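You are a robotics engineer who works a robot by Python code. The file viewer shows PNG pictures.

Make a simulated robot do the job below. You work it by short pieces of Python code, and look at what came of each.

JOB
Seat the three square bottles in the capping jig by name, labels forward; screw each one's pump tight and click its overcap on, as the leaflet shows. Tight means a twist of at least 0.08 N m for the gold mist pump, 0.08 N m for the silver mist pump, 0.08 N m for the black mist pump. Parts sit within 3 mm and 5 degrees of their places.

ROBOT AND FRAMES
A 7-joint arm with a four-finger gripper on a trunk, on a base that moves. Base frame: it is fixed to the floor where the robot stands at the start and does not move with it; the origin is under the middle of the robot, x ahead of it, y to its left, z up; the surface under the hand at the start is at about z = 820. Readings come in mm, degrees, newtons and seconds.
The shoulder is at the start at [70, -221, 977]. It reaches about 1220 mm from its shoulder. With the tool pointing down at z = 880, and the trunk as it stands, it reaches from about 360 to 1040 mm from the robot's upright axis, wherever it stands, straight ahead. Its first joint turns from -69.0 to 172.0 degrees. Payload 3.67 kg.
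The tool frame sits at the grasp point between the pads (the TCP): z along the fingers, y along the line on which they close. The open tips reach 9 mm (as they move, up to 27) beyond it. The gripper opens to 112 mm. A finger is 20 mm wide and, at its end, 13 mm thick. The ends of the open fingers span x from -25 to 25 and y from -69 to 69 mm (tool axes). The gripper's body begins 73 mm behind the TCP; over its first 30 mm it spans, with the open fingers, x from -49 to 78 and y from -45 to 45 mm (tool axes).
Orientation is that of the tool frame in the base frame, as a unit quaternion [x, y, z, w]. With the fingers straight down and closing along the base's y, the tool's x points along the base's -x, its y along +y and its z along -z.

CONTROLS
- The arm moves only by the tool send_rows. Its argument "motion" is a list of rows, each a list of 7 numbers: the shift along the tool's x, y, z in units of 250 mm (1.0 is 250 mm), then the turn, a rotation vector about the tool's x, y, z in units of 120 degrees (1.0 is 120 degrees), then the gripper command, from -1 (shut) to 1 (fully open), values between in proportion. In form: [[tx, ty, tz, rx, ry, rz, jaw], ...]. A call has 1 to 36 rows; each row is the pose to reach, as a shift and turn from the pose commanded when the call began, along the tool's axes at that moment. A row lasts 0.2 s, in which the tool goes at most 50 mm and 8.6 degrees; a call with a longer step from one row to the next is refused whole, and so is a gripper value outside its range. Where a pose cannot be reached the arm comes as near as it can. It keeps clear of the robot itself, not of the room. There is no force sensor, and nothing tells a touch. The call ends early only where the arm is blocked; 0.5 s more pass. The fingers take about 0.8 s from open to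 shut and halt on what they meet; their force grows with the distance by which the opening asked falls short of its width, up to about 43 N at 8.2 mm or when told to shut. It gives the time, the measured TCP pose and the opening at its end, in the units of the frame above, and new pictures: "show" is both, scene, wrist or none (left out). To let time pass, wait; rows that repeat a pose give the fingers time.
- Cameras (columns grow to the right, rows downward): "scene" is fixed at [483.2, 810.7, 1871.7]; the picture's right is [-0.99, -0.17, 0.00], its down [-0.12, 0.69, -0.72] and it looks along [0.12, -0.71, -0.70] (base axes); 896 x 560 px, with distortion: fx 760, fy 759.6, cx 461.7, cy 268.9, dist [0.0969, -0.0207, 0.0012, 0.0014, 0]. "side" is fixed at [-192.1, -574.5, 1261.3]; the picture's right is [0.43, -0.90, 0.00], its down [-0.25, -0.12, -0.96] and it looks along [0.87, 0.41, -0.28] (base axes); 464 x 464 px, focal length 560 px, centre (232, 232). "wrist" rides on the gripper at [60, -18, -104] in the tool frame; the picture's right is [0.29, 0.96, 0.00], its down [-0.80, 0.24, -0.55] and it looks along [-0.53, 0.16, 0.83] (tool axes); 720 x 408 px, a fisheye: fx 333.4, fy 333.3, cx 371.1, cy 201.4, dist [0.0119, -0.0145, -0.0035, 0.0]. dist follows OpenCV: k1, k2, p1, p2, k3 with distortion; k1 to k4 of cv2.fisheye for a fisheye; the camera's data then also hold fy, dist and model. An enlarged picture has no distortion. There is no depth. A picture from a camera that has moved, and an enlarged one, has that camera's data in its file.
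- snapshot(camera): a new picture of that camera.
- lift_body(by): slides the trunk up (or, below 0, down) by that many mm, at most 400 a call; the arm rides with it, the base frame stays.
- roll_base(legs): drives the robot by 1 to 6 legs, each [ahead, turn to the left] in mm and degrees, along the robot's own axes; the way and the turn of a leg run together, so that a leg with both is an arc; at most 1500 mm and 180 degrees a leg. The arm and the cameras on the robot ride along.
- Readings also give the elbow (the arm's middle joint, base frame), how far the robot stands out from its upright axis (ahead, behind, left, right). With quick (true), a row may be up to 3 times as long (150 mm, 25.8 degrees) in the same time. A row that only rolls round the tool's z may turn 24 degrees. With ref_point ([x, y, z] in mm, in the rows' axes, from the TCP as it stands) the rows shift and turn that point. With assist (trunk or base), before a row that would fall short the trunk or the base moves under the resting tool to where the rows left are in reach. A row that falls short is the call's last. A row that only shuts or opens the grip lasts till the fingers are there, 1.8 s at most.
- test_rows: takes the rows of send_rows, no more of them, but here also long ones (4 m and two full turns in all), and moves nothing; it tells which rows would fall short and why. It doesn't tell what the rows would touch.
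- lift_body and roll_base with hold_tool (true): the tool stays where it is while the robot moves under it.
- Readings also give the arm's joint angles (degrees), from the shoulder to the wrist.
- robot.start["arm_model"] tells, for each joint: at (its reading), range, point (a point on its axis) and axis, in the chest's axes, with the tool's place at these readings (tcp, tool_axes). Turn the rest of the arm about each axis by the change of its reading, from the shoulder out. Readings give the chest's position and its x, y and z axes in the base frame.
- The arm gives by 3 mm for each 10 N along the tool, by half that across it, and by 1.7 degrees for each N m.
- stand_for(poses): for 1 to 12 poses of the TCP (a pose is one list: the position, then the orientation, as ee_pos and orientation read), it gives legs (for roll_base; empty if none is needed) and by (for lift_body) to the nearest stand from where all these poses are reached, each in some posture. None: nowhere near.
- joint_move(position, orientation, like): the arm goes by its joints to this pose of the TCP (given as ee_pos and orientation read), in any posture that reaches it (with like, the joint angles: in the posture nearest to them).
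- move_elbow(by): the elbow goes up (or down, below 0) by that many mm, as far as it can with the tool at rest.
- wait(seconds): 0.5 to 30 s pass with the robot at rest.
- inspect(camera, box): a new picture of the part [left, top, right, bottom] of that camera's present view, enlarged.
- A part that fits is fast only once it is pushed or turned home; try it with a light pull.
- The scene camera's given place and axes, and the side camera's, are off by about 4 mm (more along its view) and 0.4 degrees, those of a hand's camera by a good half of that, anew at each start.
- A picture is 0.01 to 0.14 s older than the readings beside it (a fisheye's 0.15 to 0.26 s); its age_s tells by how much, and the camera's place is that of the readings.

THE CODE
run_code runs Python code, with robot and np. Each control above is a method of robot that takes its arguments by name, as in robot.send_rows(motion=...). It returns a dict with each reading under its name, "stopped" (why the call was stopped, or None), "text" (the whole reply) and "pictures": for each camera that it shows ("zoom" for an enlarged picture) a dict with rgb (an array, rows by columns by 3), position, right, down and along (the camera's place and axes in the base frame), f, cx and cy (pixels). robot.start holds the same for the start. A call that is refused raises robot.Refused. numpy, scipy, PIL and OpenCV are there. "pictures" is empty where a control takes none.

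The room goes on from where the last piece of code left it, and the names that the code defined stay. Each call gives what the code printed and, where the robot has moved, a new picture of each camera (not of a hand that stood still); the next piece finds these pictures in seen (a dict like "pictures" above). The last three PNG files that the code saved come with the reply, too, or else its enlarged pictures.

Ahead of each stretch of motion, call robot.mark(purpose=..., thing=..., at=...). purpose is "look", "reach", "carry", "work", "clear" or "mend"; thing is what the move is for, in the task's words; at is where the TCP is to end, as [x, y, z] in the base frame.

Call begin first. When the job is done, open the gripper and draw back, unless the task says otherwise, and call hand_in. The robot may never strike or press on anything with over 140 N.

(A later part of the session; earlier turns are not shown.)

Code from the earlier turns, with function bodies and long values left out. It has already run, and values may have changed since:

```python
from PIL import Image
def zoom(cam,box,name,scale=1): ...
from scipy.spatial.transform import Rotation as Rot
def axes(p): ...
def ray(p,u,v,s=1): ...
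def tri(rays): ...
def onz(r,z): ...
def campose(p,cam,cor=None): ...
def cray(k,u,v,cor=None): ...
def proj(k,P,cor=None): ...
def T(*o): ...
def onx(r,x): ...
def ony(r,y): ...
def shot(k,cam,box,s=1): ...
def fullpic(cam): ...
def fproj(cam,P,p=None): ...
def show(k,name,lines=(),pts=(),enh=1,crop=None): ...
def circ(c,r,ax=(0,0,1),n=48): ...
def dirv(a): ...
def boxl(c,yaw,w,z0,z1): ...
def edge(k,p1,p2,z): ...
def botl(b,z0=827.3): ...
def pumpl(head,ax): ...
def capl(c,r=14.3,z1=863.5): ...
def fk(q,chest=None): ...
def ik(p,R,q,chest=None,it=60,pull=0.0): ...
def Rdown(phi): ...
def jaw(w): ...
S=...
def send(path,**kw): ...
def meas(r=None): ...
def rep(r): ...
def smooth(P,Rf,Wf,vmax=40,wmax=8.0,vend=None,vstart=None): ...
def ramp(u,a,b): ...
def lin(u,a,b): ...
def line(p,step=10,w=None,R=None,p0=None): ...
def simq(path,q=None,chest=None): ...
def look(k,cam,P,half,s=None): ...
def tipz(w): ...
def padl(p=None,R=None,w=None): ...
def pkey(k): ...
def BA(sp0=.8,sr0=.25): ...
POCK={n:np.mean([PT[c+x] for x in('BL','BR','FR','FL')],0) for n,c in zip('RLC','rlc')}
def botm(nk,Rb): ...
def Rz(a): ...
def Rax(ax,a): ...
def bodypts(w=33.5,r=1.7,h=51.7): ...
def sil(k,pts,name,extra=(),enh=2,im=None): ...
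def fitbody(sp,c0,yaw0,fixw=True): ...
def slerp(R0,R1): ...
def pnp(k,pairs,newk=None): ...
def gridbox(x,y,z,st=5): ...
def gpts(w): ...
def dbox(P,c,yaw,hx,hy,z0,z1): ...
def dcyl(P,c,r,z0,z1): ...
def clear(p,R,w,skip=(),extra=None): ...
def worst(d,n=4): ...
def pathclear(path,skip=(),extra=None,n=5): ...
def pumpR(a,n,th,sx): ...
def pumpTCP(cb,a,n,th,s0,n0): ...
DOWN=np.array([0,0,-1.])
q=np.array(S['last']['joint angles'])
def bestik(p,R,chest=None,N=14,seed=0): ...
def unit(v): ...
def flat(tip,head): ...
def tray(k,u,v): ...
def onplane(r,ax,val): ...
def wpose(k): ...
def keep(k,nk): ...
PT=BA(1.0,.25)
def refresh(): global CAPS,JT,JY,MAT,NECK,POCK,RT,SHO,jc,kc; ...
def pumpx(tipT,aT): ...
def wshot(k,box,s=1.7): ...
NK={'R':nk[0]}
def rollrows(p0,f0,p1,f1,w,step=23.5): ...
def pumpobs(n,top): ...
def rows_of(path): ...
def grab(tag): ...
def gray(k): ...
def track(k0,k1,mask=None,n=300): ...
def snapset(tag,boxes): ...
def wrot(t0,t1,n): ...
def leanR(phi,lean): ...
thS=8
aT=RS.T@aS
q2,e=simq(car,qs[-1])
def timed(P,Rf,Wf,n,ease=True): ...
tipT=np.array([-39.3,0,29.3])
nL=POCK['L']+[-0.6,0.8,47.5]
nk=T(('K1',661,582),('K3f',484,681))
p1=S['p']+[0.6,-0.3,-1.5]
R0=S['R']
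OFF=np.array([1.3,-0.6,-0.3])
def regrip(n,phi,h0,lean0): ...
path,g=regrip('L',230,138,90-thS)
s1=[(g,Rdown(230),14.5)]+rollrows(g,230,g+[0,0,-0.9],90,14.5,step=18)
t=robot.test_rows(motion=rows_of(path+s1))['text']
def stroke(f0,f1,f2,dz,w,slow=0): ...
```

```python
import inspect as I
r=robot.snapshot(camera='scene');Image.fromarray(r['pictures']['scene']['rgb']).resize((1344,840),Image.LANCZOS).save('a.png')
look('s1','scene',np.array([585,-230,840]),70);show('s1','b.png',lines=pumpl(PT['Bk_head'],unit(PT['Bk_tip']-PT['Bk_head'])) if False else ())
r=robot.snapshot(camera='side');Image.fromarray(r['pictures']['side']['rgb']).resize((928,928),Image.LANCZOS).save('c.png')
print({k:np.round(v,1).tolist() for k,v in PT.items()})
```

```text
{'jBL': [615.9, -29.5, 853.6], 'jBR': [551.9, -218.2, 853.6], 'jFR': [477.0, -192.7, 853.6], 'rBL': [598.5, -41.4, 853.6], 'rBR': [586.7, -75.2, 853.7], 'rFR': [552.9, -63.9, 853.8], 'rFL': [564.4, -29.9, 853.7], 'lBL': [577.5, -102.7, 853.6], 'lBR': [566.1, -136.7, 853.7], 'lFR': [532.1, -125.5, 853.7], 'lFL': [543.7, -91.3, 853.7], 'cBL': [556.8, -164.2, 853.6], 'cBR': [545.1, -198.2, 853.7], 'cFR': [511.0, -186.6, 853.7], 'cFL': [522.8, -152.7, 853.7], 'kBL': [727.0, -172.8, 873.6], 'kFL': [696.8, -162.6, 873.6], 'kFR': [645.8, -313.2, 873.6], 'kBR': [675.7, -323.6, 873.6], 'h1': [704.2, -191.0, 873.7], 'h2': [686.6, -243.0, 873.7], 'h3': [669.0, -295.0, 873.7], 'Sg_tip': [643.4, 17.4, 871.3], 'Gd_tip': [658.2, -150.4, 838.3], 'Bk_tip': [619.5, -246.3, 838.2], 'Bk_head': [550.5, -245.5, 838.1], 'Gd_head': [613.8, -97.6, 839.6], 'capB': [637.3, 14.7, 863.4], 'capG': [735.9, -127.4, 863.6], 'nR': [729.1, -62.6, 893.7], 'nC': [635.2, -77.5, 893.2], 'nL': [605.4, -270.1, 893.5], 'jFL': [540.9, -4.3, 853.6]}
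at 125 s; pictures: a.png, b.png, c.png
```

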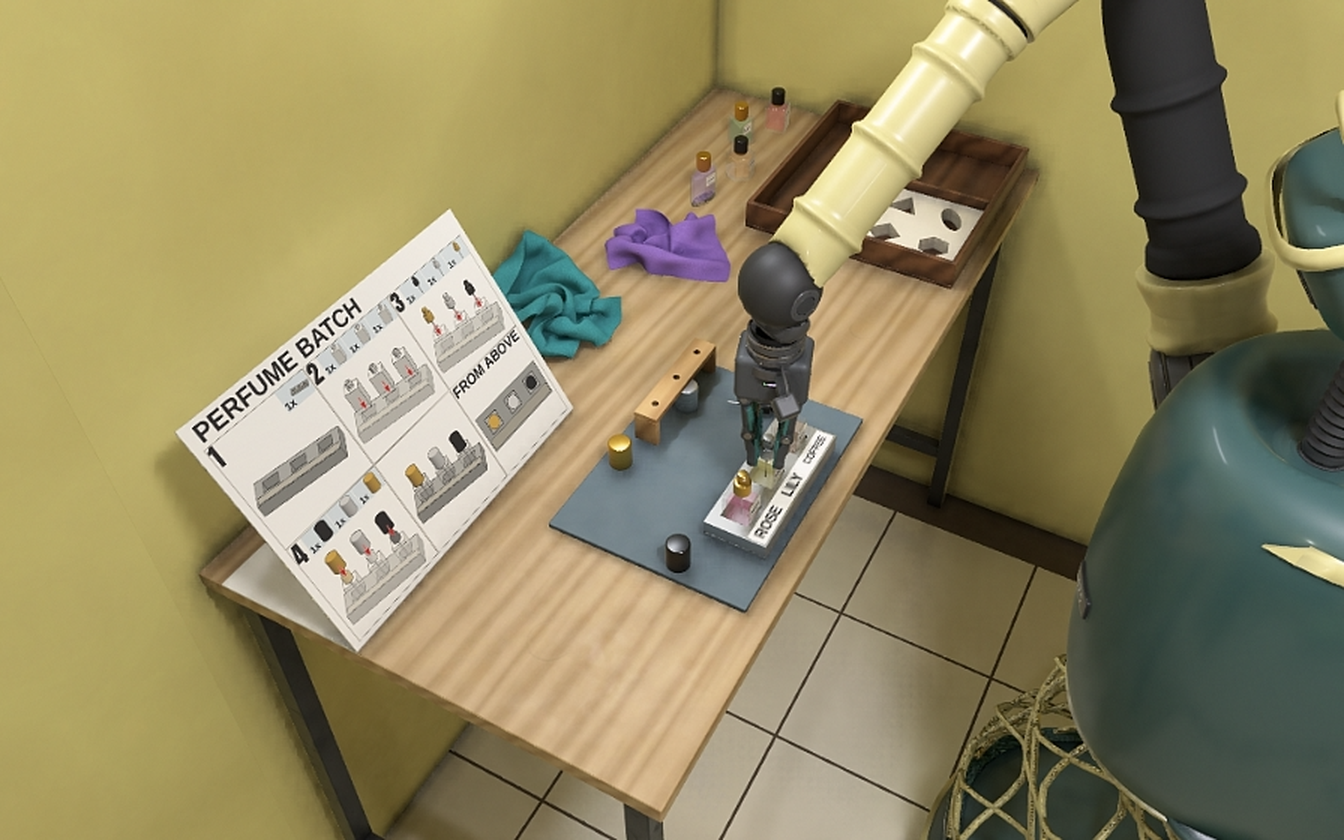

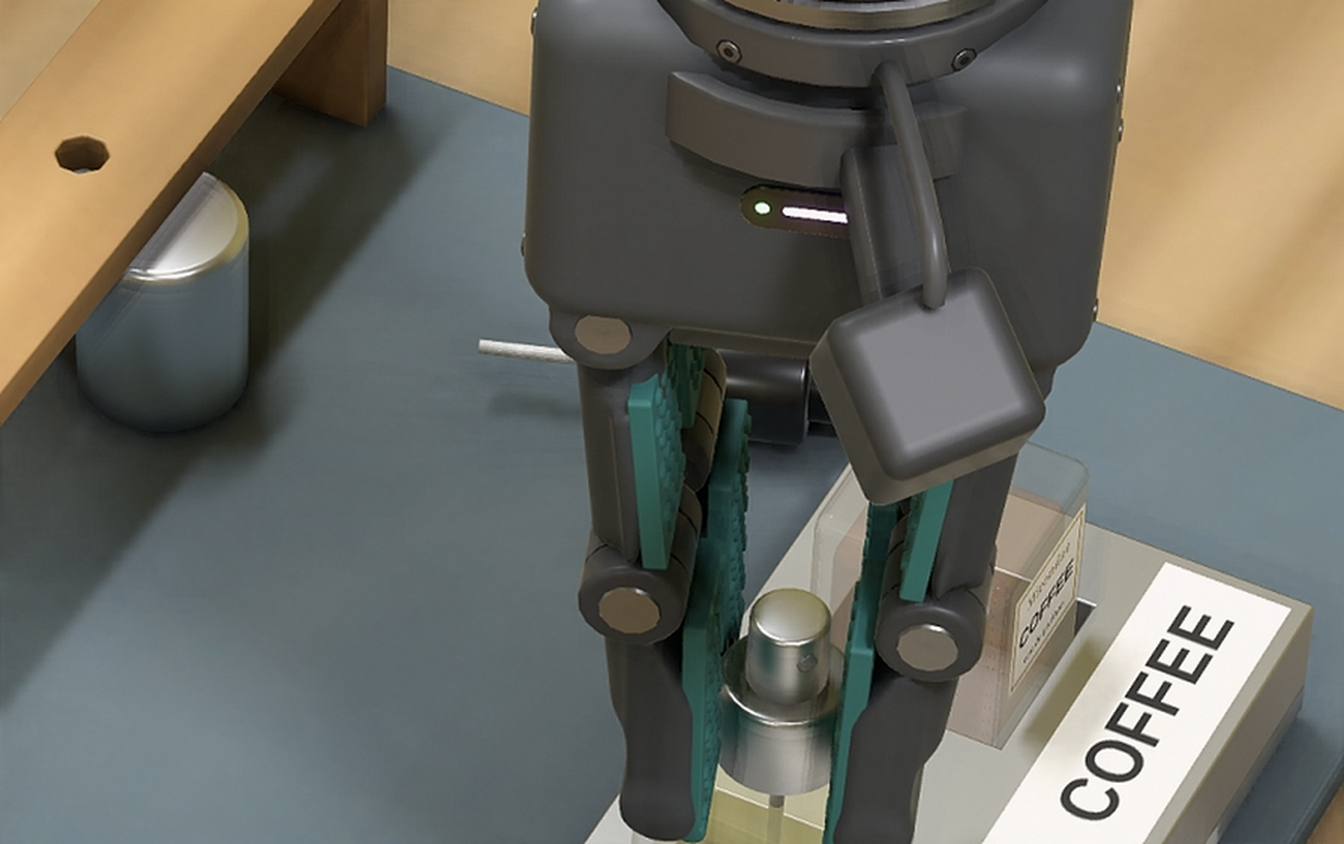

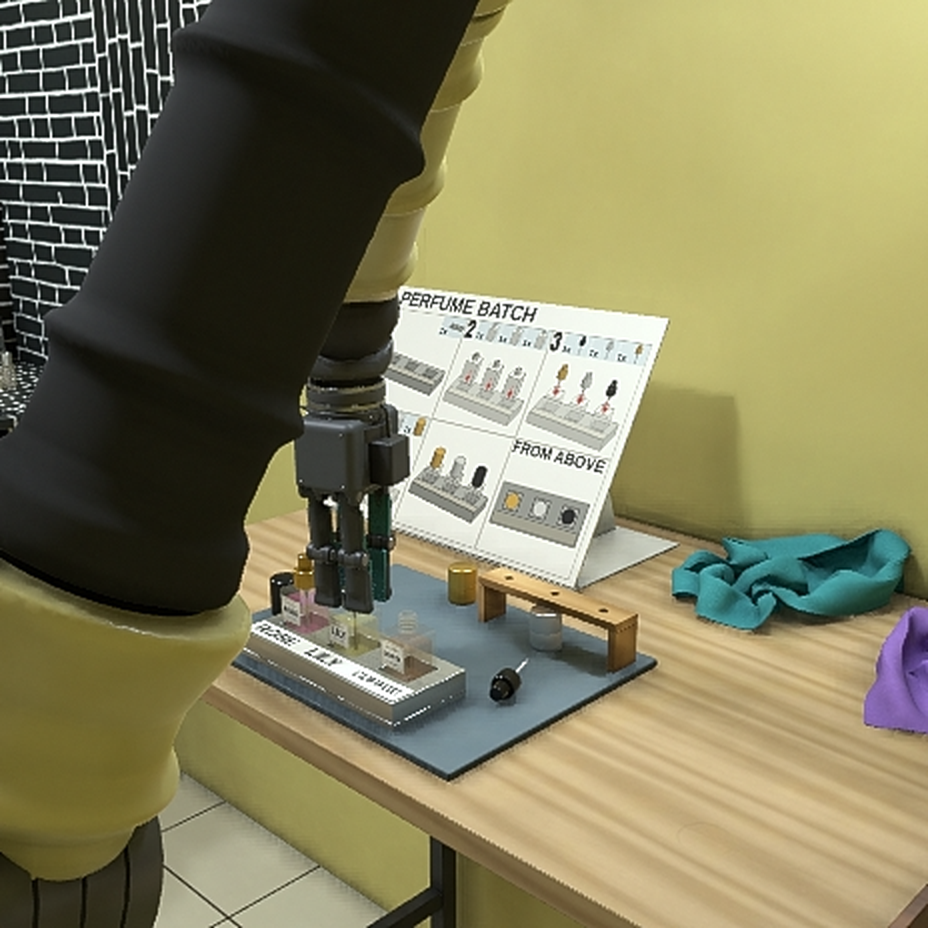

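```python
ax=unit(PT['Bk_tip']-PT['Bk_head'])
show('s1','a.png',lines=pumpl(PT['Bk_head'],ax))
look('d1','side',np.array([575,-230,845]),70);show('d1','b.png',lines=pumpl(PT['Bk_head'],ax),pts=[PT['jBR'],PT['jFR'],PT['kFR']])
cb,a=flat(PT['Bk_tip'],PT['Bk_head']);print(cb,a)
for th in (0,3,5,8,10,15,20):
  for s0 in(-20,-22,-25):
    for w in (27,30):
        R=pumpR(a,DOWN,th,-1);p=pumpTCP(cb,a,DOWN,th,s0,8.5)
        print(th,s0,w,np.round(p,1),worst(clear(p,R,w),4))
print([(w,tipz(w)) for w in (15,20,25,30,40,50)])
```

```text
[ 579.5 -245.8  838.5] [ 1. -0.  0.]
0 -20 27 [ 584.5 -245.9  857. ] [('mat', 2.0), ('jig', 6.9), ('table', 9.0), ('botC', 20.3)]
0 -20 30 [ 584.5 -245.9  857. ] [('mat', 2.0), ('jig', 6.4), ('table', 9.0), ('botC', 19.3)]
0 -22 27 [ 582.5 -245.9  857. ] [('mat', 2.0), ('jig', 5.0), ('table', 9.0), ('botC', 19.1)]
0 -22 30 [ 582.5 -245.9  857. ] [('mat', 2.0), ('jig', 4.5), ('table', 9.0), ('botC', 18.0)]
0 -25 27 [ 579.5 -245.8  857. ] [('mat', 2.0), ('jig', 2.1), ('table', 9.0), ('botC', 17.4)]
0 -25 30 [ 579.5 -245.8  857. ] [('jig', 1.7), ('mat', 2.0), ('table', 9.0), ('botC', 16.3)]
3 -20 27 [ 583.  -245.9  858.3] [('mat', 2.0), ('jig', 5.7), ('table', 9.0), ('botC', 18.5)]
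3 -20 30 [ 583.  -245.9  858.3] [('mat', 2.0), ('jig', 5.3), ('table', 9.0), ('botC', 17.5)]
3 -22 27 [ 581.  -245.9  858.3] [('mat', 2.0), ('jig', 3.8), ('table', 9.0), ('botC', 17.4)]
3 -22 30 [ 581.  -245.9  858.3] [('mat', 2.0), ('jig', 3.4), ('table', 9.0), ('botC', 16.3)]
3 -25 27 [ 578.  -245.8  858.3] [('jig', 1.1), ('mat', 2.0), ('table', 9.0), ('botC', 16.0)]
3 -25 30 [ 578.  -245.8  858.3] [('jig', 0.6), ('mat', 2.0), ('table', 9.0), ('botC', 14.8)]
5 -20 27 [ 582.  -245.9  859.1] [('mat', 2.0), ('jig', 4.9), ('table', 9.0), ('botC', 17.4)]
5 -20 30 [ 582.  -245.9  859.1] [('mat', 2.0), ('jig', 4.4), ('table', 8.9), ('botC', 16.3)]
5 -22 27 [ 580.  -245.8  859.1] [('mat', 2.0), ('jig', 3.0), ('table', 9.0), ('botC', 16.4)]
5 -22 30 [ 580.  -245.8  859.1] [('mat', 2.0), ('jig', 2.6), ('table', 8.9), ('botC', 15.3)]
5 -25 27 [ 577.  -245.8  859.1] [('jig', 0.4), ('mat', 2.0), ('table', 9.0), ('botC', 15.2)]
5 -25 30 [ 577.  -245.8  859.1] [('jig', -0.1), ('mat', 2.0), ('table', 8.9), ('botC', 14.0)]
8 -20 27 [ 580.5 -245.8  860.2] [('mat', 2.0), ('jig', 3.7), ('table', 8.9), ('botC', 16.0)]
8 -20 30 [ 580.5 -245.8  860.2] [('mat', 1.9), ('jig', 3.2), ('table', 8.9), ('botC', 14.8)]
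8 -22 27 [ 578.5 -245.8  860.2] [('jig', 1.8), ('mat', 2.0), ('table', 8.9), ('botC', 15.2)]
8 -22 30 [ 578.5 -245.8  860.2] [('jig', 1.4), ('mat', 1.9), ('table', 8.9), ('botC', 14.0)]
8 -25 27 [ 575.5 -245.8  860.2] [('jig', 0.3), ('mat', 2.0), ('table', 8.9), ('botC', 14.3)]
8 -25 30 [ 575.5 -245.8  860.2] [('jig', -0.9), ('mat', 1.9), ('table', 8.9), ('botC', 13.0)]
10 -20 27 [ 579.4 -245.8  860.9] [('mat', 1.9), ('jig', 2.9), ('table', 8.9), ('botC', 15.2)]
10 -20 30 [ 579.4 -245.8  860.9] [('mat', 1.9), ('jig', 2.4), ('table', 8.9), ('botC', 14.0)]
10 -22 27 [ 577.4 -245.8  860.9] [('jig', 1.0), ('mat', 1.9), ('table', 8.9), ('botC', 14.5)]
10 -22 30 [ 577.4 -245.8  860.9] [('jig', 0.6), ('mat', 1.9), ('table', 8.9), ('botC', 13.3)]
10 -25 27 [ 574.4 -245.8  860.9] [('jig', 0.3), ('mat', 1.9), ('table', 8.9), ('botC', 13.8)]
10 -25 30 [ 574.4 -245.8  860.9] [('jig', -0.9), ('mat', 1.9), ('table', 8.9), ('botC', 12.6)]
15 -20 27 [ 576.6 -245.8  862.5] [('jig', 0.9), ('mat', 1.9), ('table', 8.9), ('botC', 13.9)]
15 -20 30 [ 576.6 -245.8  862.5] [('jig', 0.4), ('mat', 1.9), ('table', 8.9), ('botC', 12.6)]
15 -22 27 [ 574.6 -245.8  862.5] [('jig', 0.4), ('mat', 1.9), ('table', 8.9), ('botC', 13.6)]
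15 -22 30 [ 574.6 -245.8  862.5] [('jig', -0.8), ('mat', 1.9), ('table', 8.9), ('botC', 12.3)]
15 -25 27 [ 571.6 -245.7  862.5] [('jig', 0.4), ('mat', 1.9), ('table', 8.9), ('botC', 13.5)]
15 -25 30 [ 571.6 -245.7  862.5] [('jig', -0.8), ('mat', 1.9), ('table', 8.9), ('botC', 12.2)]
20 -20 27 [ 573.7 -245.8  863.9] [('jig', 0.4), ('mat', 1.8), ('table', 8.8), ('botC', 13.5)]
20 -20 30 [ 573.7 -245.8  863.9] [('jig', -0.7), ('mat', 1.8), ('table', 8.8), ('botC', 12.2)]
20 -22 27 [ 571.7 -245.7  863.9] [('jig', 0.3), ('mat', 1.8), ('table', 8.8), ('botC', 13.7)]
20 -22 30 [ 571.7 -245.7  863.9] [('jig', -0.8), ('mat', 1.8), ('table', 8.8), ('botC', 12.2)]
20 -25 27 [ 568.7 -245.7  863.9] [('jig', 0.3), ('mat', 1.8), ('table', 8.8), ('botC', 13.5)]
20 -25 30 [ 568.7 -245.7  863.9] [('jig', -0.8), ('mat', 1.8), ('table', 8.8), ('botC', 12.2)]
[(15, np.float64(26.495495312682813)), (20, np.float64(26.776339069537364)), (25, np.float64(26.94416859691455)), (30, np.float64(27.0)), (40, np.float64(26.776339069537364)), (50, np.float64(26.09990925582364))]
at 125 s; pictures: a.png, b.png
```

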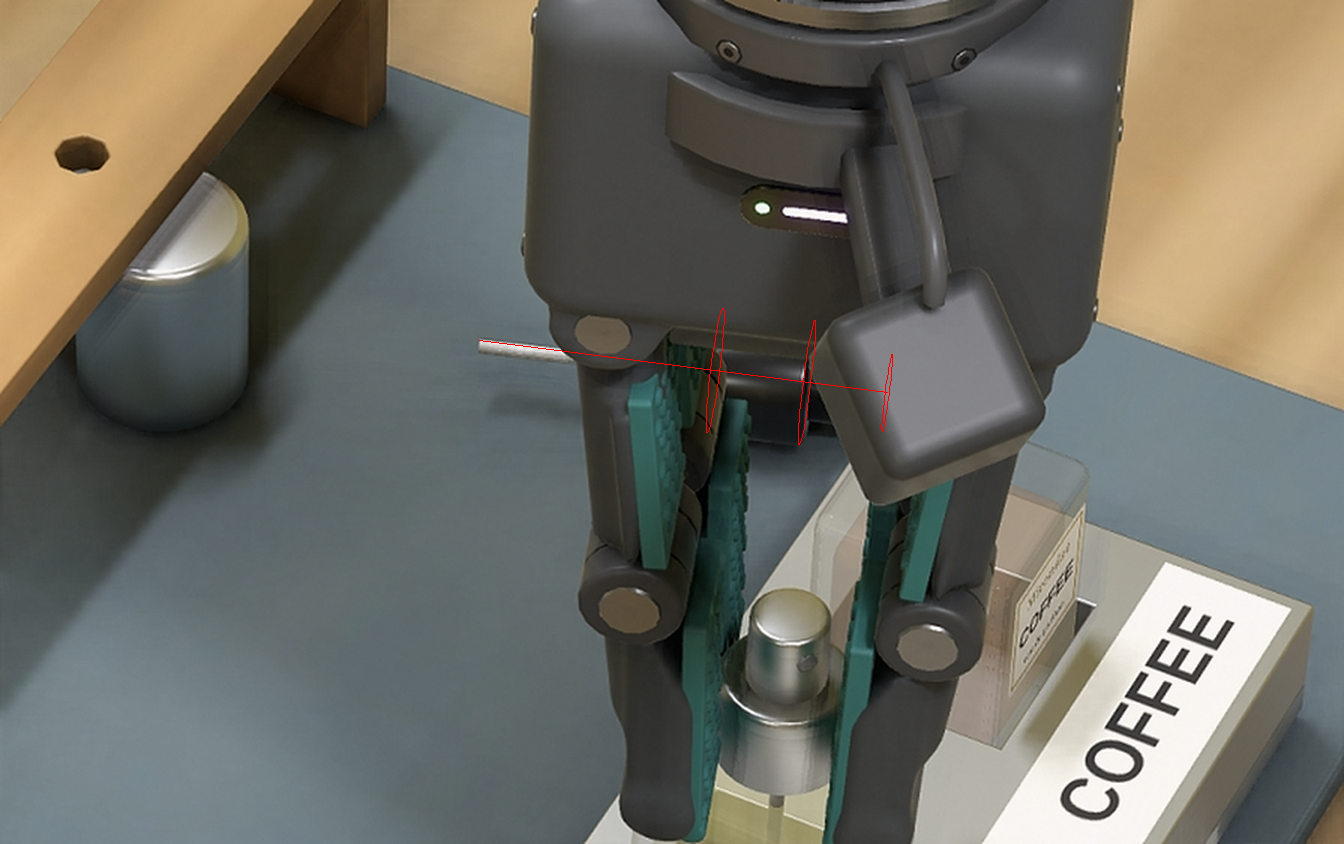

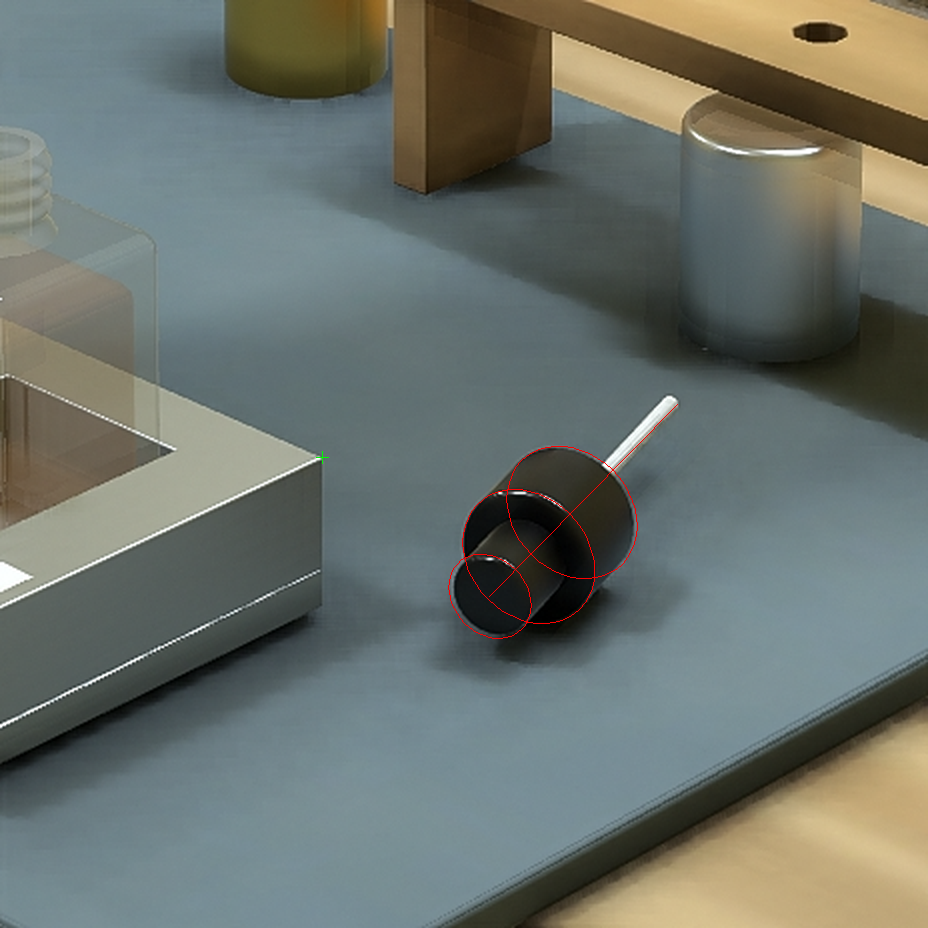

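```python
for th in (0,2,4,6):
  for s0 in(-46,-48,-50):
    for w,dy in ((26,0),(28,0),(28,-1.5),(30,-2)):
        R=pumpR(a,DOWN,th,-1);p=pumpTCP(cb,a,DOWN,th,s0,8.5)+[0,dy,0]
        print(th,s0,w,dy,np.round(p,1),worst(clear(p,R,w),3))
```

```text
0 -46 26 0 [ 558.5 -245.6  857. ] [('jig', 1.0), ('mat', 2.0), ('table', 9.0)]
0 -46 28 0 [ 558.5 -245.6  857. ] [('jig', 0.1), ('mat', 2.0), ('table', 9.0)]
0 -46 28 -1.5 [ 558.5 -247.1  857. ] [('jig', 1.5), ('mat', 2.0), ('table', 9.0)]
0 -46 30 -2 [ 558.5 -247.6  857. ] [('jig', 1.0), ('mat', 2.0), ('table', 9.0)]
0 -48 26 0 [ 556.5 -245.6  857. ] [('jig', 0.8), ('mat', 2.0), ('table', 9.0)]
0 -48 28 0 [ 556.5 -245.6  857. ] [('jig', 0.1), ('mat', 2.0), ('table', 9.0)]
0 -48 28 -1.5 [ 556.5 -247.1  857. ] [('jig', 1.3), ('mat', 2.0), ('table', 9.0)]
0 -48 30 -2 [ 556.5 -247.6  857. ] [('jig', 0.8), ('mat', 2.0), ('table', 9.0)]
0 -50 26 0 [ 554.5 -245.6  857. ] [('jig', 1.4), ('mat', 2.0), ('table', 9.0)]
0 -50 28 0 [ 554.5 -245.6  857. ] [('jig', 0.4), ('mat', 2.0), ('table', 9.0)]
0 -50 28 -1.5 [ 554.5 -247.1  857. ] [('jig', 1.8), ('mat', 2.0), ('table', 9.0)]
0 -50 30 -2 [ 554.5 -247.6  857. ] [('jig', 1.3), ('mat', 2.0), ('table', 9.0)]
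2 -46 26 0 [ 557.5 -245.6  857.8] [('jig', 1.0), ('mat', 2.0), ('table', 9.0)]
2 -46 28 0 [ 557.5 -245.6  857.8] [('jig', 0.1), ('mat', 2.0), ('table', 9.0)]
2 -46 28 -1.5 [ 557.5 -247.1  857.8] [('jig', 1.5), ('mat', 2.0), ('table', 9.0)]
2 -46 30 -2 [ 557.5 -247.6  857.8] [('jig', 1.0), ('mat', 2.0), ('table', 9.0)]
2 -48 26 0 [ 555.5 -245.6  857.8] [('jig', 0.8), ('mat', 2.0), ('table', 9.0)]
2 -48 28 0 [ 555.5 -245.6  857.8] [('jig', -0.1), ('mat', 2.0), ('table', 9.0)]
2 -48 28 -1.5 [ 555.5 -247.1  857.8] [('jig', 1.3), ('mat', 2.0), ('table', 9.0)]
2 -48 30 -2 [ 555.5 -247.6  857.8] [('jig', 0.8), ('mat', 2.0), ('table', 9.0)]
2 -50 26 0 [ 553.5 -245.5  857.8] [('jig', 1.4), ('mat', 2.0), ('table', 9.0)]
2 -50 28 0 [ 553.5 -245.5  857.8] [('jig', 0.4), ('mat', 2.0), ('table', 9.0)]
2 -50 28 -1.5 [ 553.5 -247.   857.8] [('jig', 1.8), ('mat', 2.0), ('table', 9.0)]
2 -50 30 -2 [ 553.5 -247.5  857.8] [('jig', 1.4), ('mat', 2.0), ('table', 9.0)]
4 -46 26 0 [ 556.5 -245.6  858.7] [('jig', 1.0), ('mat', 2.0), ('table', 9.0)]
4 -46 28 0 [ 556.5 -245.6  858.7] [('jig', 0.1), ('mat', 2.0), ('table', 9.0)]
4 -46 28 -1.5 [ 556.5 -247.1  858.7] [('jig', 1.4), ('mat', 2.0), ('table', 9.0)]
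4 -46 30 -2 [ 556.5 -247.6  858.7] [('jig', 1.0), ('mat', 2.0), ('table', 9.0)]
4 -48 26 0 [ 554.5 -245.6  858.7] [('jig', 0.8), ('mat', 2.0), ('table', 9.0)]
4 -48 28 0 [ 554.5 -245.6  858.7] [('jig', -0.1), ('mat', 2.0), ('table', 9.0)]
4 -48 28 -1.5 [ 554.5 -247.1  858.7] [('jig', 1.3), ('mat', 2.0), ('table', 9.0)]
4 -48 30 -2 [ 554.5 -247.6  858.7] [('jig', 0.8), ('mat', 2.0), ('table', 9.0)]
4 -50 26 0 [ 552.5 -245.5  858.7] [('jig', 1.4), ('mat', 2.0), ('table', 9.0)]
4 -50 28 0 [ 552.5 -245.5  858.7] [('jig', 0.4), ('mat', 2.0), ('table', 9.0)]
4 -50 28 -1.5 [ 552.5 -247.   858.7] [('jig', 1.8), ('mat', 2.0), ('table', 9.0)]
4 -50 30 -2 [ 552.5 -247.5  858.7] [('jig', 1.4), ('mat', 2.0), ('table', 9.0)]
6 -46 26 0 [ 555.5 -245.6  859.5] [('jig', 0.8), ('mat', 2.0), ('table', 9.0)]
6 -46 28 0 [ 555.5 -245.6  859.5] [('jig', -0.1), ('mat', 2.0), ('table', 8.9)]
6 -46 28 -1.5 [ 555.5 -247.1  859.5] [('jig', 1.3), ('mat', 2.0), ('table', 8.9)]
6 -46 30 -2 [ 555.5 -247.6  859.5] [('jig', 0.8), ('mat', 1.9), ('table', 8.9)]
6 -48 26 0 [ 553.5 -245.5  859.5] [('jig', 0.8), ('mat', 2.0), ('table', 9.0)]
6 -48 28 0 [ 553.5 -245.5  859.5] [('jig', -0.1), ('mat', 2.0), ('table', 8.9)]
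6 -48 28 -1.5 [ 553.5 -247.   859.5] [('jig', 1.3), ('mat', 2.0), ('table', 8.9)]
6 -48 30 -2 [ 553.5 -247.5  859.5] [('jig', 0.8), ('mat', 1.9), ('table', 8.9)]
6 -50 26 0 [ 551.5 -245.5  859.5] [('jig', 1.4), ('mat', 2.0), ('table', 9.0)]
6 -50 28 0 [ 551.5 -245.5  859.5] [('jig', 0.4), ('mat', 2.0), ('table', 8.9)]
6 -50 28 -1.5 [ 551.5 -247.   859.5] [('jig', 1.9), ('mat', 2.0), ('table', 8.9)]
6 -50 30 -2 [ 551.5 -247.5  859.5] [('jig', 1.4), ('mat', 1.9), ('table', 8.9)]
at 125 s; pictures: none, as the robot has not moved
```

```python
pumpobs('L',NK['L'][2]+17.5)
th=5;Rg=pumpR(a,DOWN,th,-1);pg=pumpTCP(cb,a,DOWN,th,-22.5,8.5)+[0,-0.5,0]
print(pg,worst(clear(pg,Rg,30)),np.degrees(np.arctan2(Rg[1,0],Rg[0,0])))
g0=S['p'].copy();R1=Rdown(93.3)
hov=pg-OFF+[0,0,27]
path=smooth([g0,g0+[0,0,36],[568,-190,965],hov+[0,0,30],hov],lambda u:slerp(R1,Rg,lin(u,.25,.85)),lambda u:36-6*lin(u,.5,.9),vend=6,wmax=8.4)
print(len(path),pathclear([(p+OFF,R,w) for p,R,w in path]))
q,e=simq(path);print(e,np.round(q[-1]))
qg,e=simq(line(pg-OFF,p0=hov,R=Rg,w=30),q[-1]);print(np.round(qg[-1]))
tipT=Rg.T@(cb+a*40-pg);aT=Rg.T@a;print(tipT,aT)
NK['C']=np.r_[POCK['C'][:2]+[.3,.4],901];print(NK)
for h in (100,105,115,125,135):
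    Ri=leanR(h,90-th);pi_=NK['C']+[0,0,6]-Ri@tipT
    up=pg+[0,0,70]
    pth=smooth([pg,up,pi_+[8,-15,16],pi_],lambda u:slerp(Rg,Ri,lin(u,.2,.9)),lambda u:21,vend=5,wmax=8.4)
    qq,e=simq(pth,qg[-1]);dn=line(pi_+[0,0,-30],p0=pi_,R=Ri,w=32)
    q2,e2=simq(dn,qq[-1])
    print(h,np.round(Ri@aT,2),len(pth),round(e,2),round(e2,2),np.round(qq[-1]),np.round(q2[-1]),pathclear(pth,extra=pumpx(tipT,aT),n=4),pathclear(dn,n=4))
```

```text
[ 579.5 -246.3  859.1] [('mat', 2.0), ('jig', 2.3), ('table', 8.9), ('botC', 15.5)] 179.35764682625103
Traceback (most recent call last):
  File "code73", line 6, in <module>
    path=smooth([g0,g0+[0,0,36],[568,-190,965],hov+[0,0,30],hov],lambda u:slerp(R1,Rg,lin(u,.25,.85)),lambda u:36-6*lin(u,.5,.9),vend=6,wmax=8.4)
  File "code12", line 40, in smooth
    u=np.linspace(0,1,601);X=f(u);Rs=[Rf(x) for x in u]
                                      ~~^^^
  File "code73", line 6, in <lambda>
    path=smooth([g0,g0+[0,0,36],[568,-190,965],hov+[0,0,30],hov],lambda u:slerp(R1,Rg,lin(u,.25,.85)),lambda u:36-6*lin(u,.5,.9),vend=6,wmax=8.4)
                                                                          ~~~~~^^^^^^^^^^^^^^^^^^^^^^
TypeError: slerp() takes 2 positional arguments but 3 were given
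at 125 s; pictures: none, as the robot has not moved
```

```python
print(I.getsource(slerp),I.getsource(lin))
def sl(A,B,t): return A@Rot.from_rotvec(Rot.from_matrix(A.T@B).as_rotvec()*t).as_matrix()
path=smooth([g0,g0+[0,0,36],[568,-190,965],hov+[0,0,30],hov],lambda u:sl(R1,Rg,lin(u,.25,.85)),lambda u:36-6*lin(u,.5,.9),vend=6,wmax=8.4)
print(len(path),pathclear([(p+OFF,R,w) for p,R,w in path]))
q,e=simq(path);print(e,np.round(q[-1]))
qg,e=simq(line(pg-OFF,p0=hov,R=Rg,w=30),q[-1]);print(np.round(qg[-1]))
tipT=Rg.T@(cb+a*40-pg);aT=Rg.T@a;print(tipT,aT)
NK['C']=np.r_[POCK['C'][:2]+[.3,.4],901];print(NK)
for h in (100,105,115,125,135):
    Ri=leanR(h,90-th);pi_=NK['C']+[0,0,6]-Ri@tipT
    up=pg+[0,0,70]
    pth=smooth([pg,up,pi_+[8,-15,16],pi_],lambda u:sl(Rg,Ri,lin(u,.2,.9)),lambda u:21,vend=5,wmax=8.4)
    qq,e=simq(pth,qg[-1]);dn=line(pi_+[0,0,-30],p0=pi_,R=Ri,w=32)
    q2,e2=simq(dn,qq[-1])
    print(h,np.round(Ri@aT,2),len(pth),round(e,2),round(e2,2),np.round(qq[-1]),np.round(q2[-1]),pathclear(pth,extra=pumpx(tipT,aT),n=4),pathclear(dn,n=4))
```

```text
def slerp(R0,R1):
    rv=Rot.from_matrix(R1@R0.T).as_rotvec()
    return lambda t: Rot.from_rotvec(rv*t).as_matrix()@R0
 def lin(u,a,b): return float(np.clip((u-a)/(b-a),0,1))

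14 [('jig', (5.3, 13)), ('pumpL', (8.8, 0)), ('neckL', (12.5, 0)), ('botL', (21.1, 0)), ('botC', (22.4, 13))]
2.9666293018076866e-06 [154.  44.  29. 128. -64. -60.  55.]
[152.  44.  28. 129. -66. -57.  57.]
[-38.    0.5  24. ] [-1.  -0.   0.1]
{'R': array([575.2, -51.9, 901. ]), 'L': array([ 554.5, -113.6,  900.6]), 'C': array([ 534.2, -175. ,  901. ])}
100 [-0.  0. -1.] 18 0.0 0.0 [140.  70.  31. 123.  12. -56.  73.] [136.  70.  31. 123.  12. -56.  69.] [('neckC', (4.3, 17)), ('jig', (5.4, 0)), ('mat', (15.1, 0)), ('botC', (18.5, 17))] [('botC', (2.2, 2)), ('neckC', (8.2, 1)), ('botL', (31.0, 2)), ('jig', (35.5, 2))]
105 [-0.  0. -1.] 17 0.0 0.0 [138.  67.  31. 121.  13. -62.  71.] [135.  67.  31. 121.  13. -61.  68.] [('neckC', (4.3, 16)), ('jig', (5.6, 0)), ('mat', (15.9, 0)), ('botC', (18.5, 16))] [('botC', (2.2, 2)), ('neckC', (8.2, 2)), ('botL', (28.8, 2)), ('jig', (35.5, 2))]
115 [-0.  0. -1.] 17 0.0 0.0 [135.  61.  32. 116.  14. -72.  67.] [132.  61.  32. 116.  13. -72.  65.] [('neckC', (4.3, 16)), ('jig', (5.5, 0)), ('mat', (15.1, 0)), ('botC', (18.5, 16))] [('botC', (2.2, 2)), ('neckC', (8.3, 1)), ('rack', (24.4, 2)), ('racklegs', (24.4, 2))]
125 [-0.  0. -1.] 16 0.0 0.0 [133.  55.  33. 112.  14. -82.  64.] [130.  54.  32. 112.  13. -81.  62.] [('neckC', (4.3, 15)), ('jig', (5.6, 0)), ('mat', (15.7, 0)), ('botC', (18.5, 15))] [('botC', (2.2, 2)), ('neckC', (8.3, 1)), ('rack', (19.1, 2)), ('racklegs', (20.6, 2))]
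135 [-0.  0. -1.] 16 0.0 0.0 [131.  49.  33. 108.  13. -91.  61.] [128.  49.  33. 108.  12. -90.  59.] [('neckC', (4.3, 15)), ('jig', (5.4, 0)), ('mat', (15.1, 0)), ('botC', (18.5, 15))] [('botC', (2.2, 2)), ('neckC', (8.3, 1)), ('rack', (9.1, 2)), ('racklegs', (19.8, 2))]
at 125 s; pictures: none, as the robot has not moved
```

```python
robot.mark(purpose='work',thing='silver mist pump on LILY',at=g0.tolist())
send([(g0,R1,13)])
robot.mark(purpose='clear',thing='silver mist pump on LILY',at=(g0+[0,0,36]).tolist())
full=[(g0,R1,36)]+path
print(robot.test_rows(motion=rows_of(full))['text'][:200])
k=next(i for i,(p,R,w) in enumerate(full) if p[2]>g0[2]+30);print(k,[np.round(p).tolist() for p,_,_ in full])
robot.mark(purpose='reach',thing='black mist pump',at=pg.tolist())
send(full)
robot.wait(seconds=0.5) if False else None
look('s1','scene',np.array([575,-230,850]),70);look('d1','side',np.array([575,-230,855]),70)
wshot('w1',[130,0,620,408],1.7)
L=pumpl(PT['Bk_head'],ax)+padl()
show('s1','a.png',lines=L);show('d1','b.png',lines=L,pts=[PT['jBR']]);show('w1','c.png',lines=L+padl(pg,Rg,30),pts=[PT['jBR']])
```

```text
t 125.8 stop None pos [ 554.3 -113.5  919.4] err [ 1.1 -0.5 -0.1] rot err [0.09, -0.24, -0.06] w 18.3 
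  q [159.8, 18.7, 27.3, 125.8, -34.4, -48.8, 132.5] elbow [274.8, -372.7, 1433.9] chest [0.3, -0.4, 977.4]
every row is in reach
2 [[553.0, -113.0, 919.0], [553.0, -113.0, 935.0], [553.0, -113.0, 956.0], [555.0, -124.0, 960.0], [559.0, -145.0, 962.0], [564.0, -168.0, 964.0], [568.0, -188.0, 965.0], [571.0, -204.0, 961.0], [574.0, -221.0, 950.0], [576.0, -235.0, 935.0], [578.0, -244.0, 922.0], [578.0, -246.0, 912.0], [578.0, -246.0, 904.0], [578.0, -246.0, 894.0], [578.0, -246.0, 886.0]]
t 129.5 stop None pos [ 579.4 -247.2  887.4] err [ 1.2 -1.5  1. ] rot err [0.26, -0.05, -0.15] w 29.4 
  q [153.2, 45.1, 30.1, 127.7, -64.1, -60.5, 55.7] elbow [270.1, -575.1, 1300.9] chest [0.3, -0.2, 977.9]
at 130 s; pictures: scene, wrist, side, a.png, b.png, c.png
```

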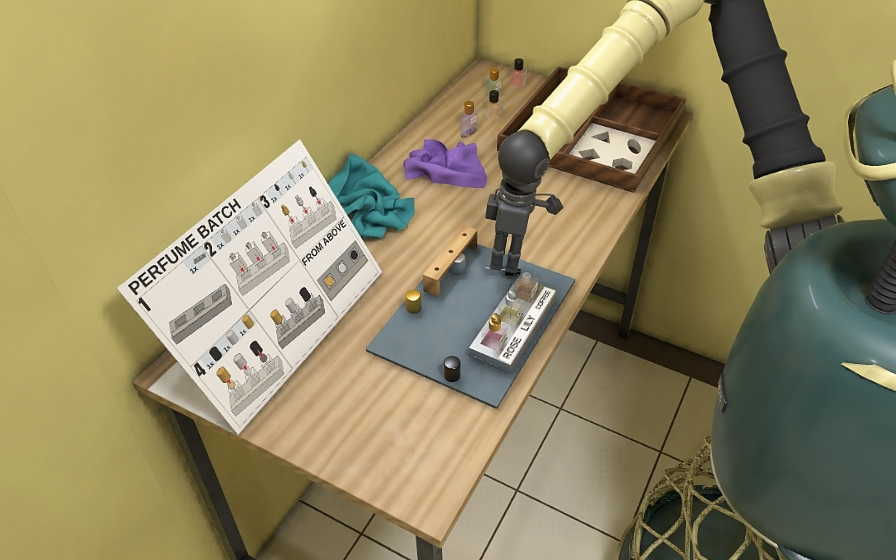

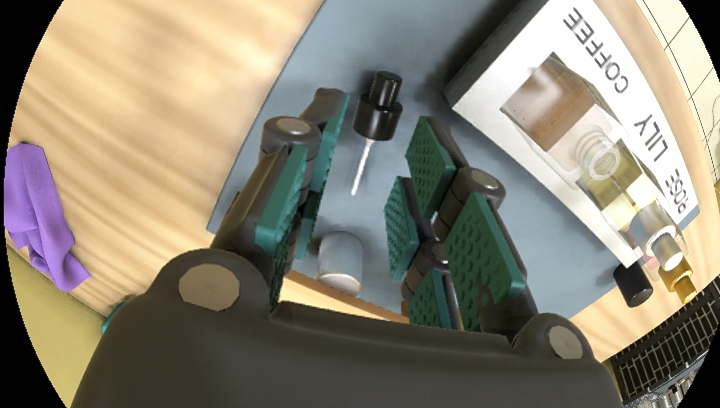

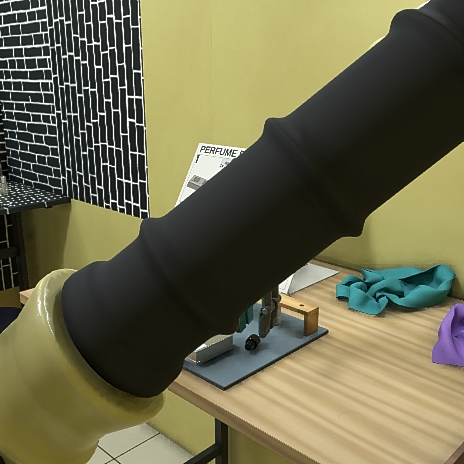

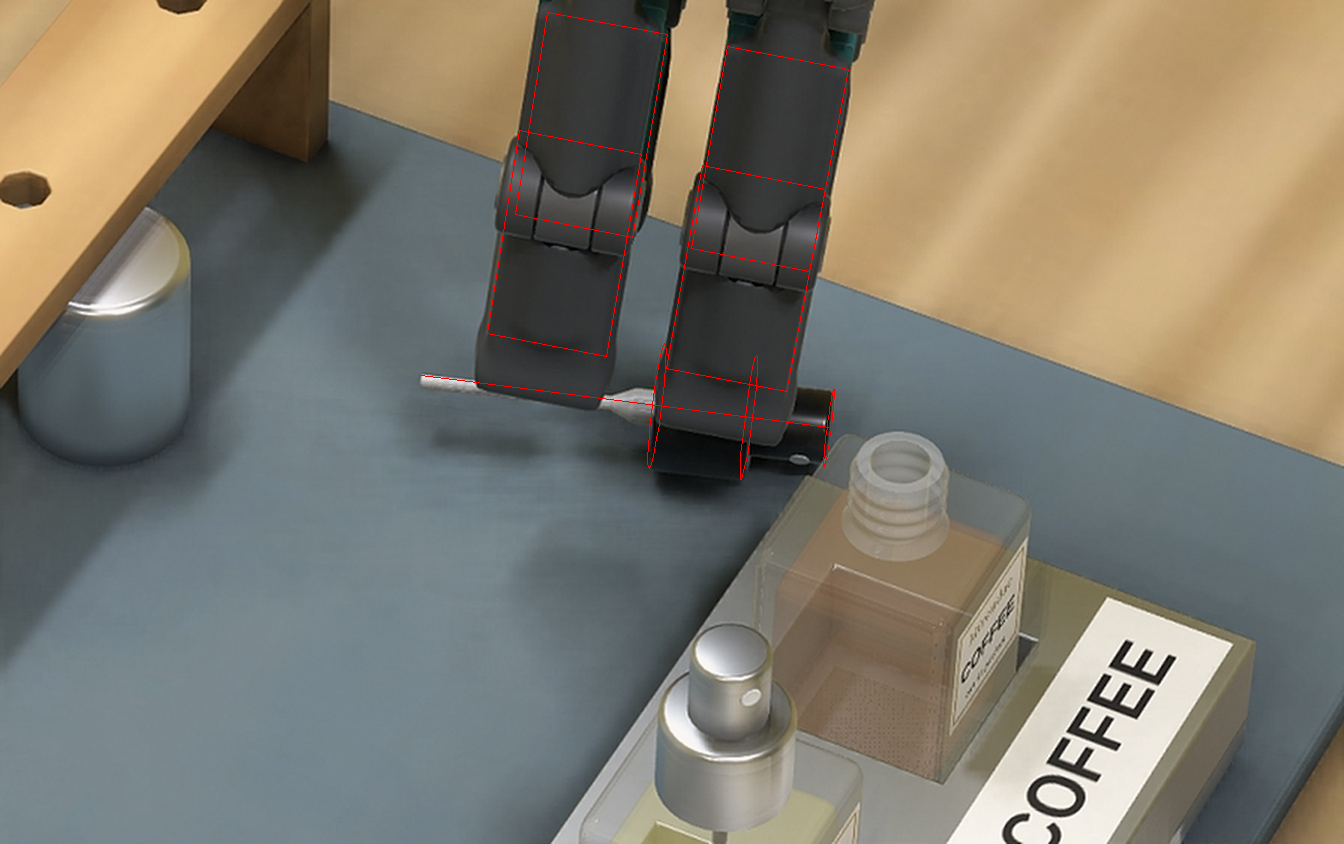

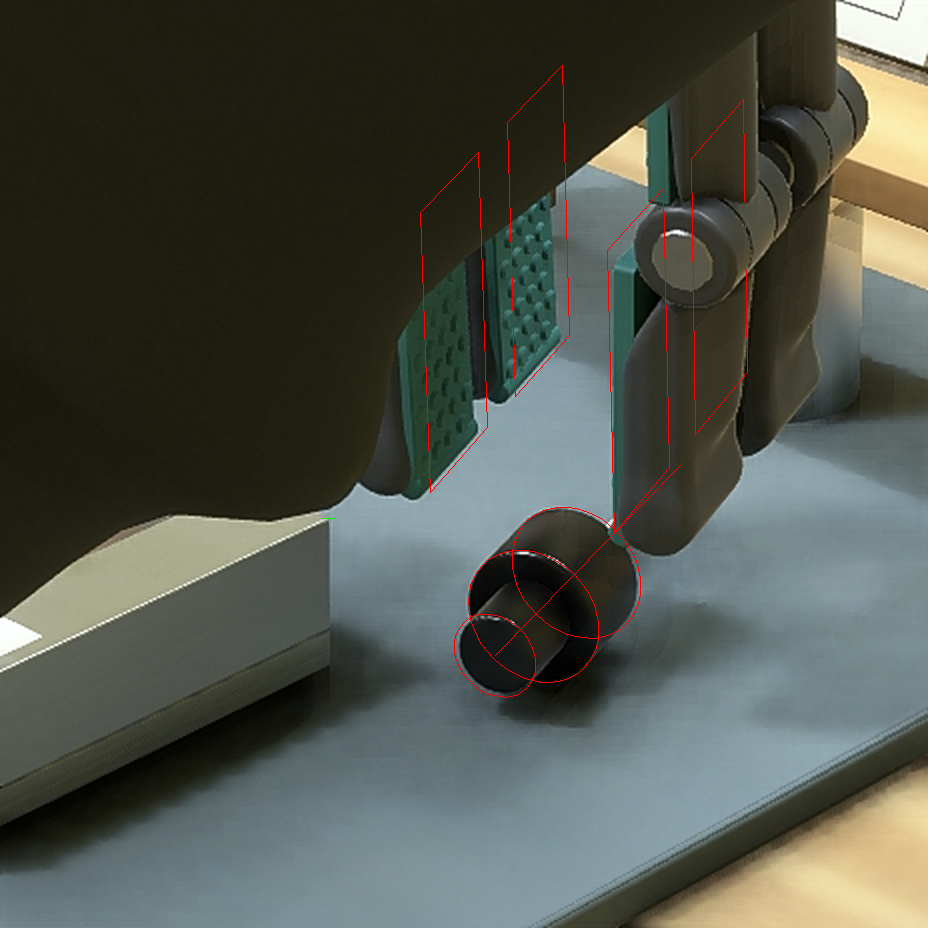

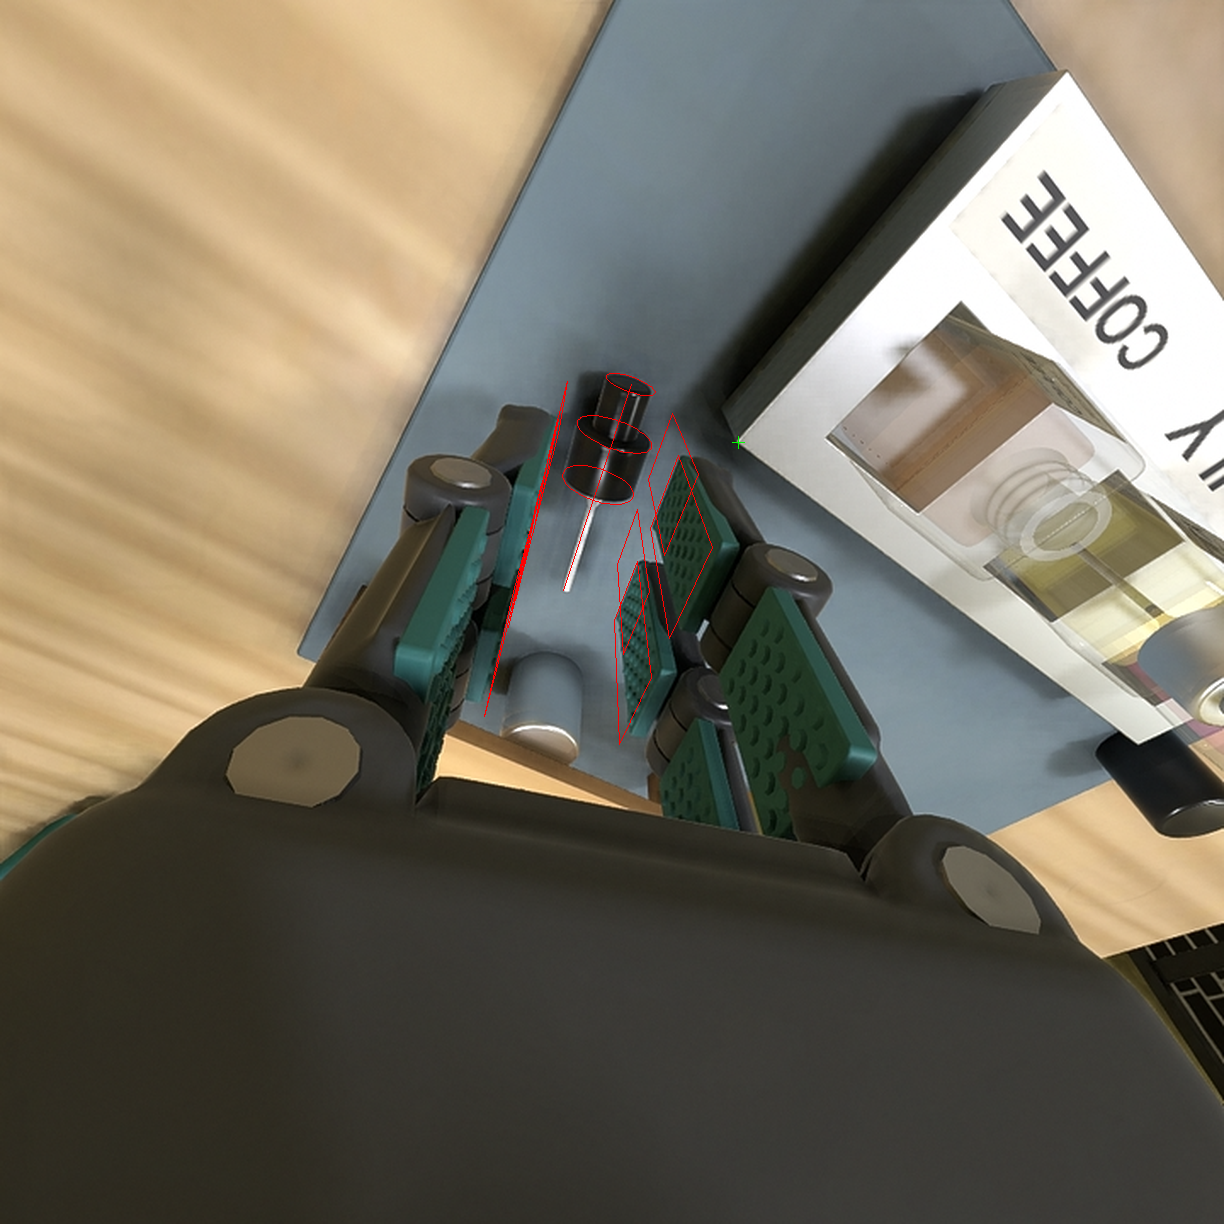

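```python
robot.mark(purpose='reach',thing='black mist pump',at=pg.tolist())
e=pg-OFF+[0.3,0,0]
send([(hov+[0.2,0,-9],Rg,30),(hov+[0.3,0,-17],Rg,30),(e+[0,0,4],Rg,30),(e,Rg,30),(e,Rg,15)])
look('s1','scene',np.array([575,-235,850]),55);look('d1','side',np.array([575,-235,850]),55)
wshot('w1',[280,20,470,210],4)
L=pumpl(PT['Bk_head'],ax)
show('s1','a.png',lines=L);show('d1','b.png',lines=L,pts=[PT['jBR']]);show('w1','c.png',lines=L,pts=[PT['jBR']])
```

```text
t 131.2 stop None pos [ 580.7 -245.   860.6] err [2.2 0.7 1.2] rot err [0.15, -0.16, -0.15] w 20.7 
  q [151.1, 44.5, 29.4, 128.4, -66.7, -58.4, 57.4] elbow [284.1, -572.2, 1297.6] chest [-0.7, -0.9, 976.3]
at 131 s; pictures: scene, wrist, side, a.png, b.png
```

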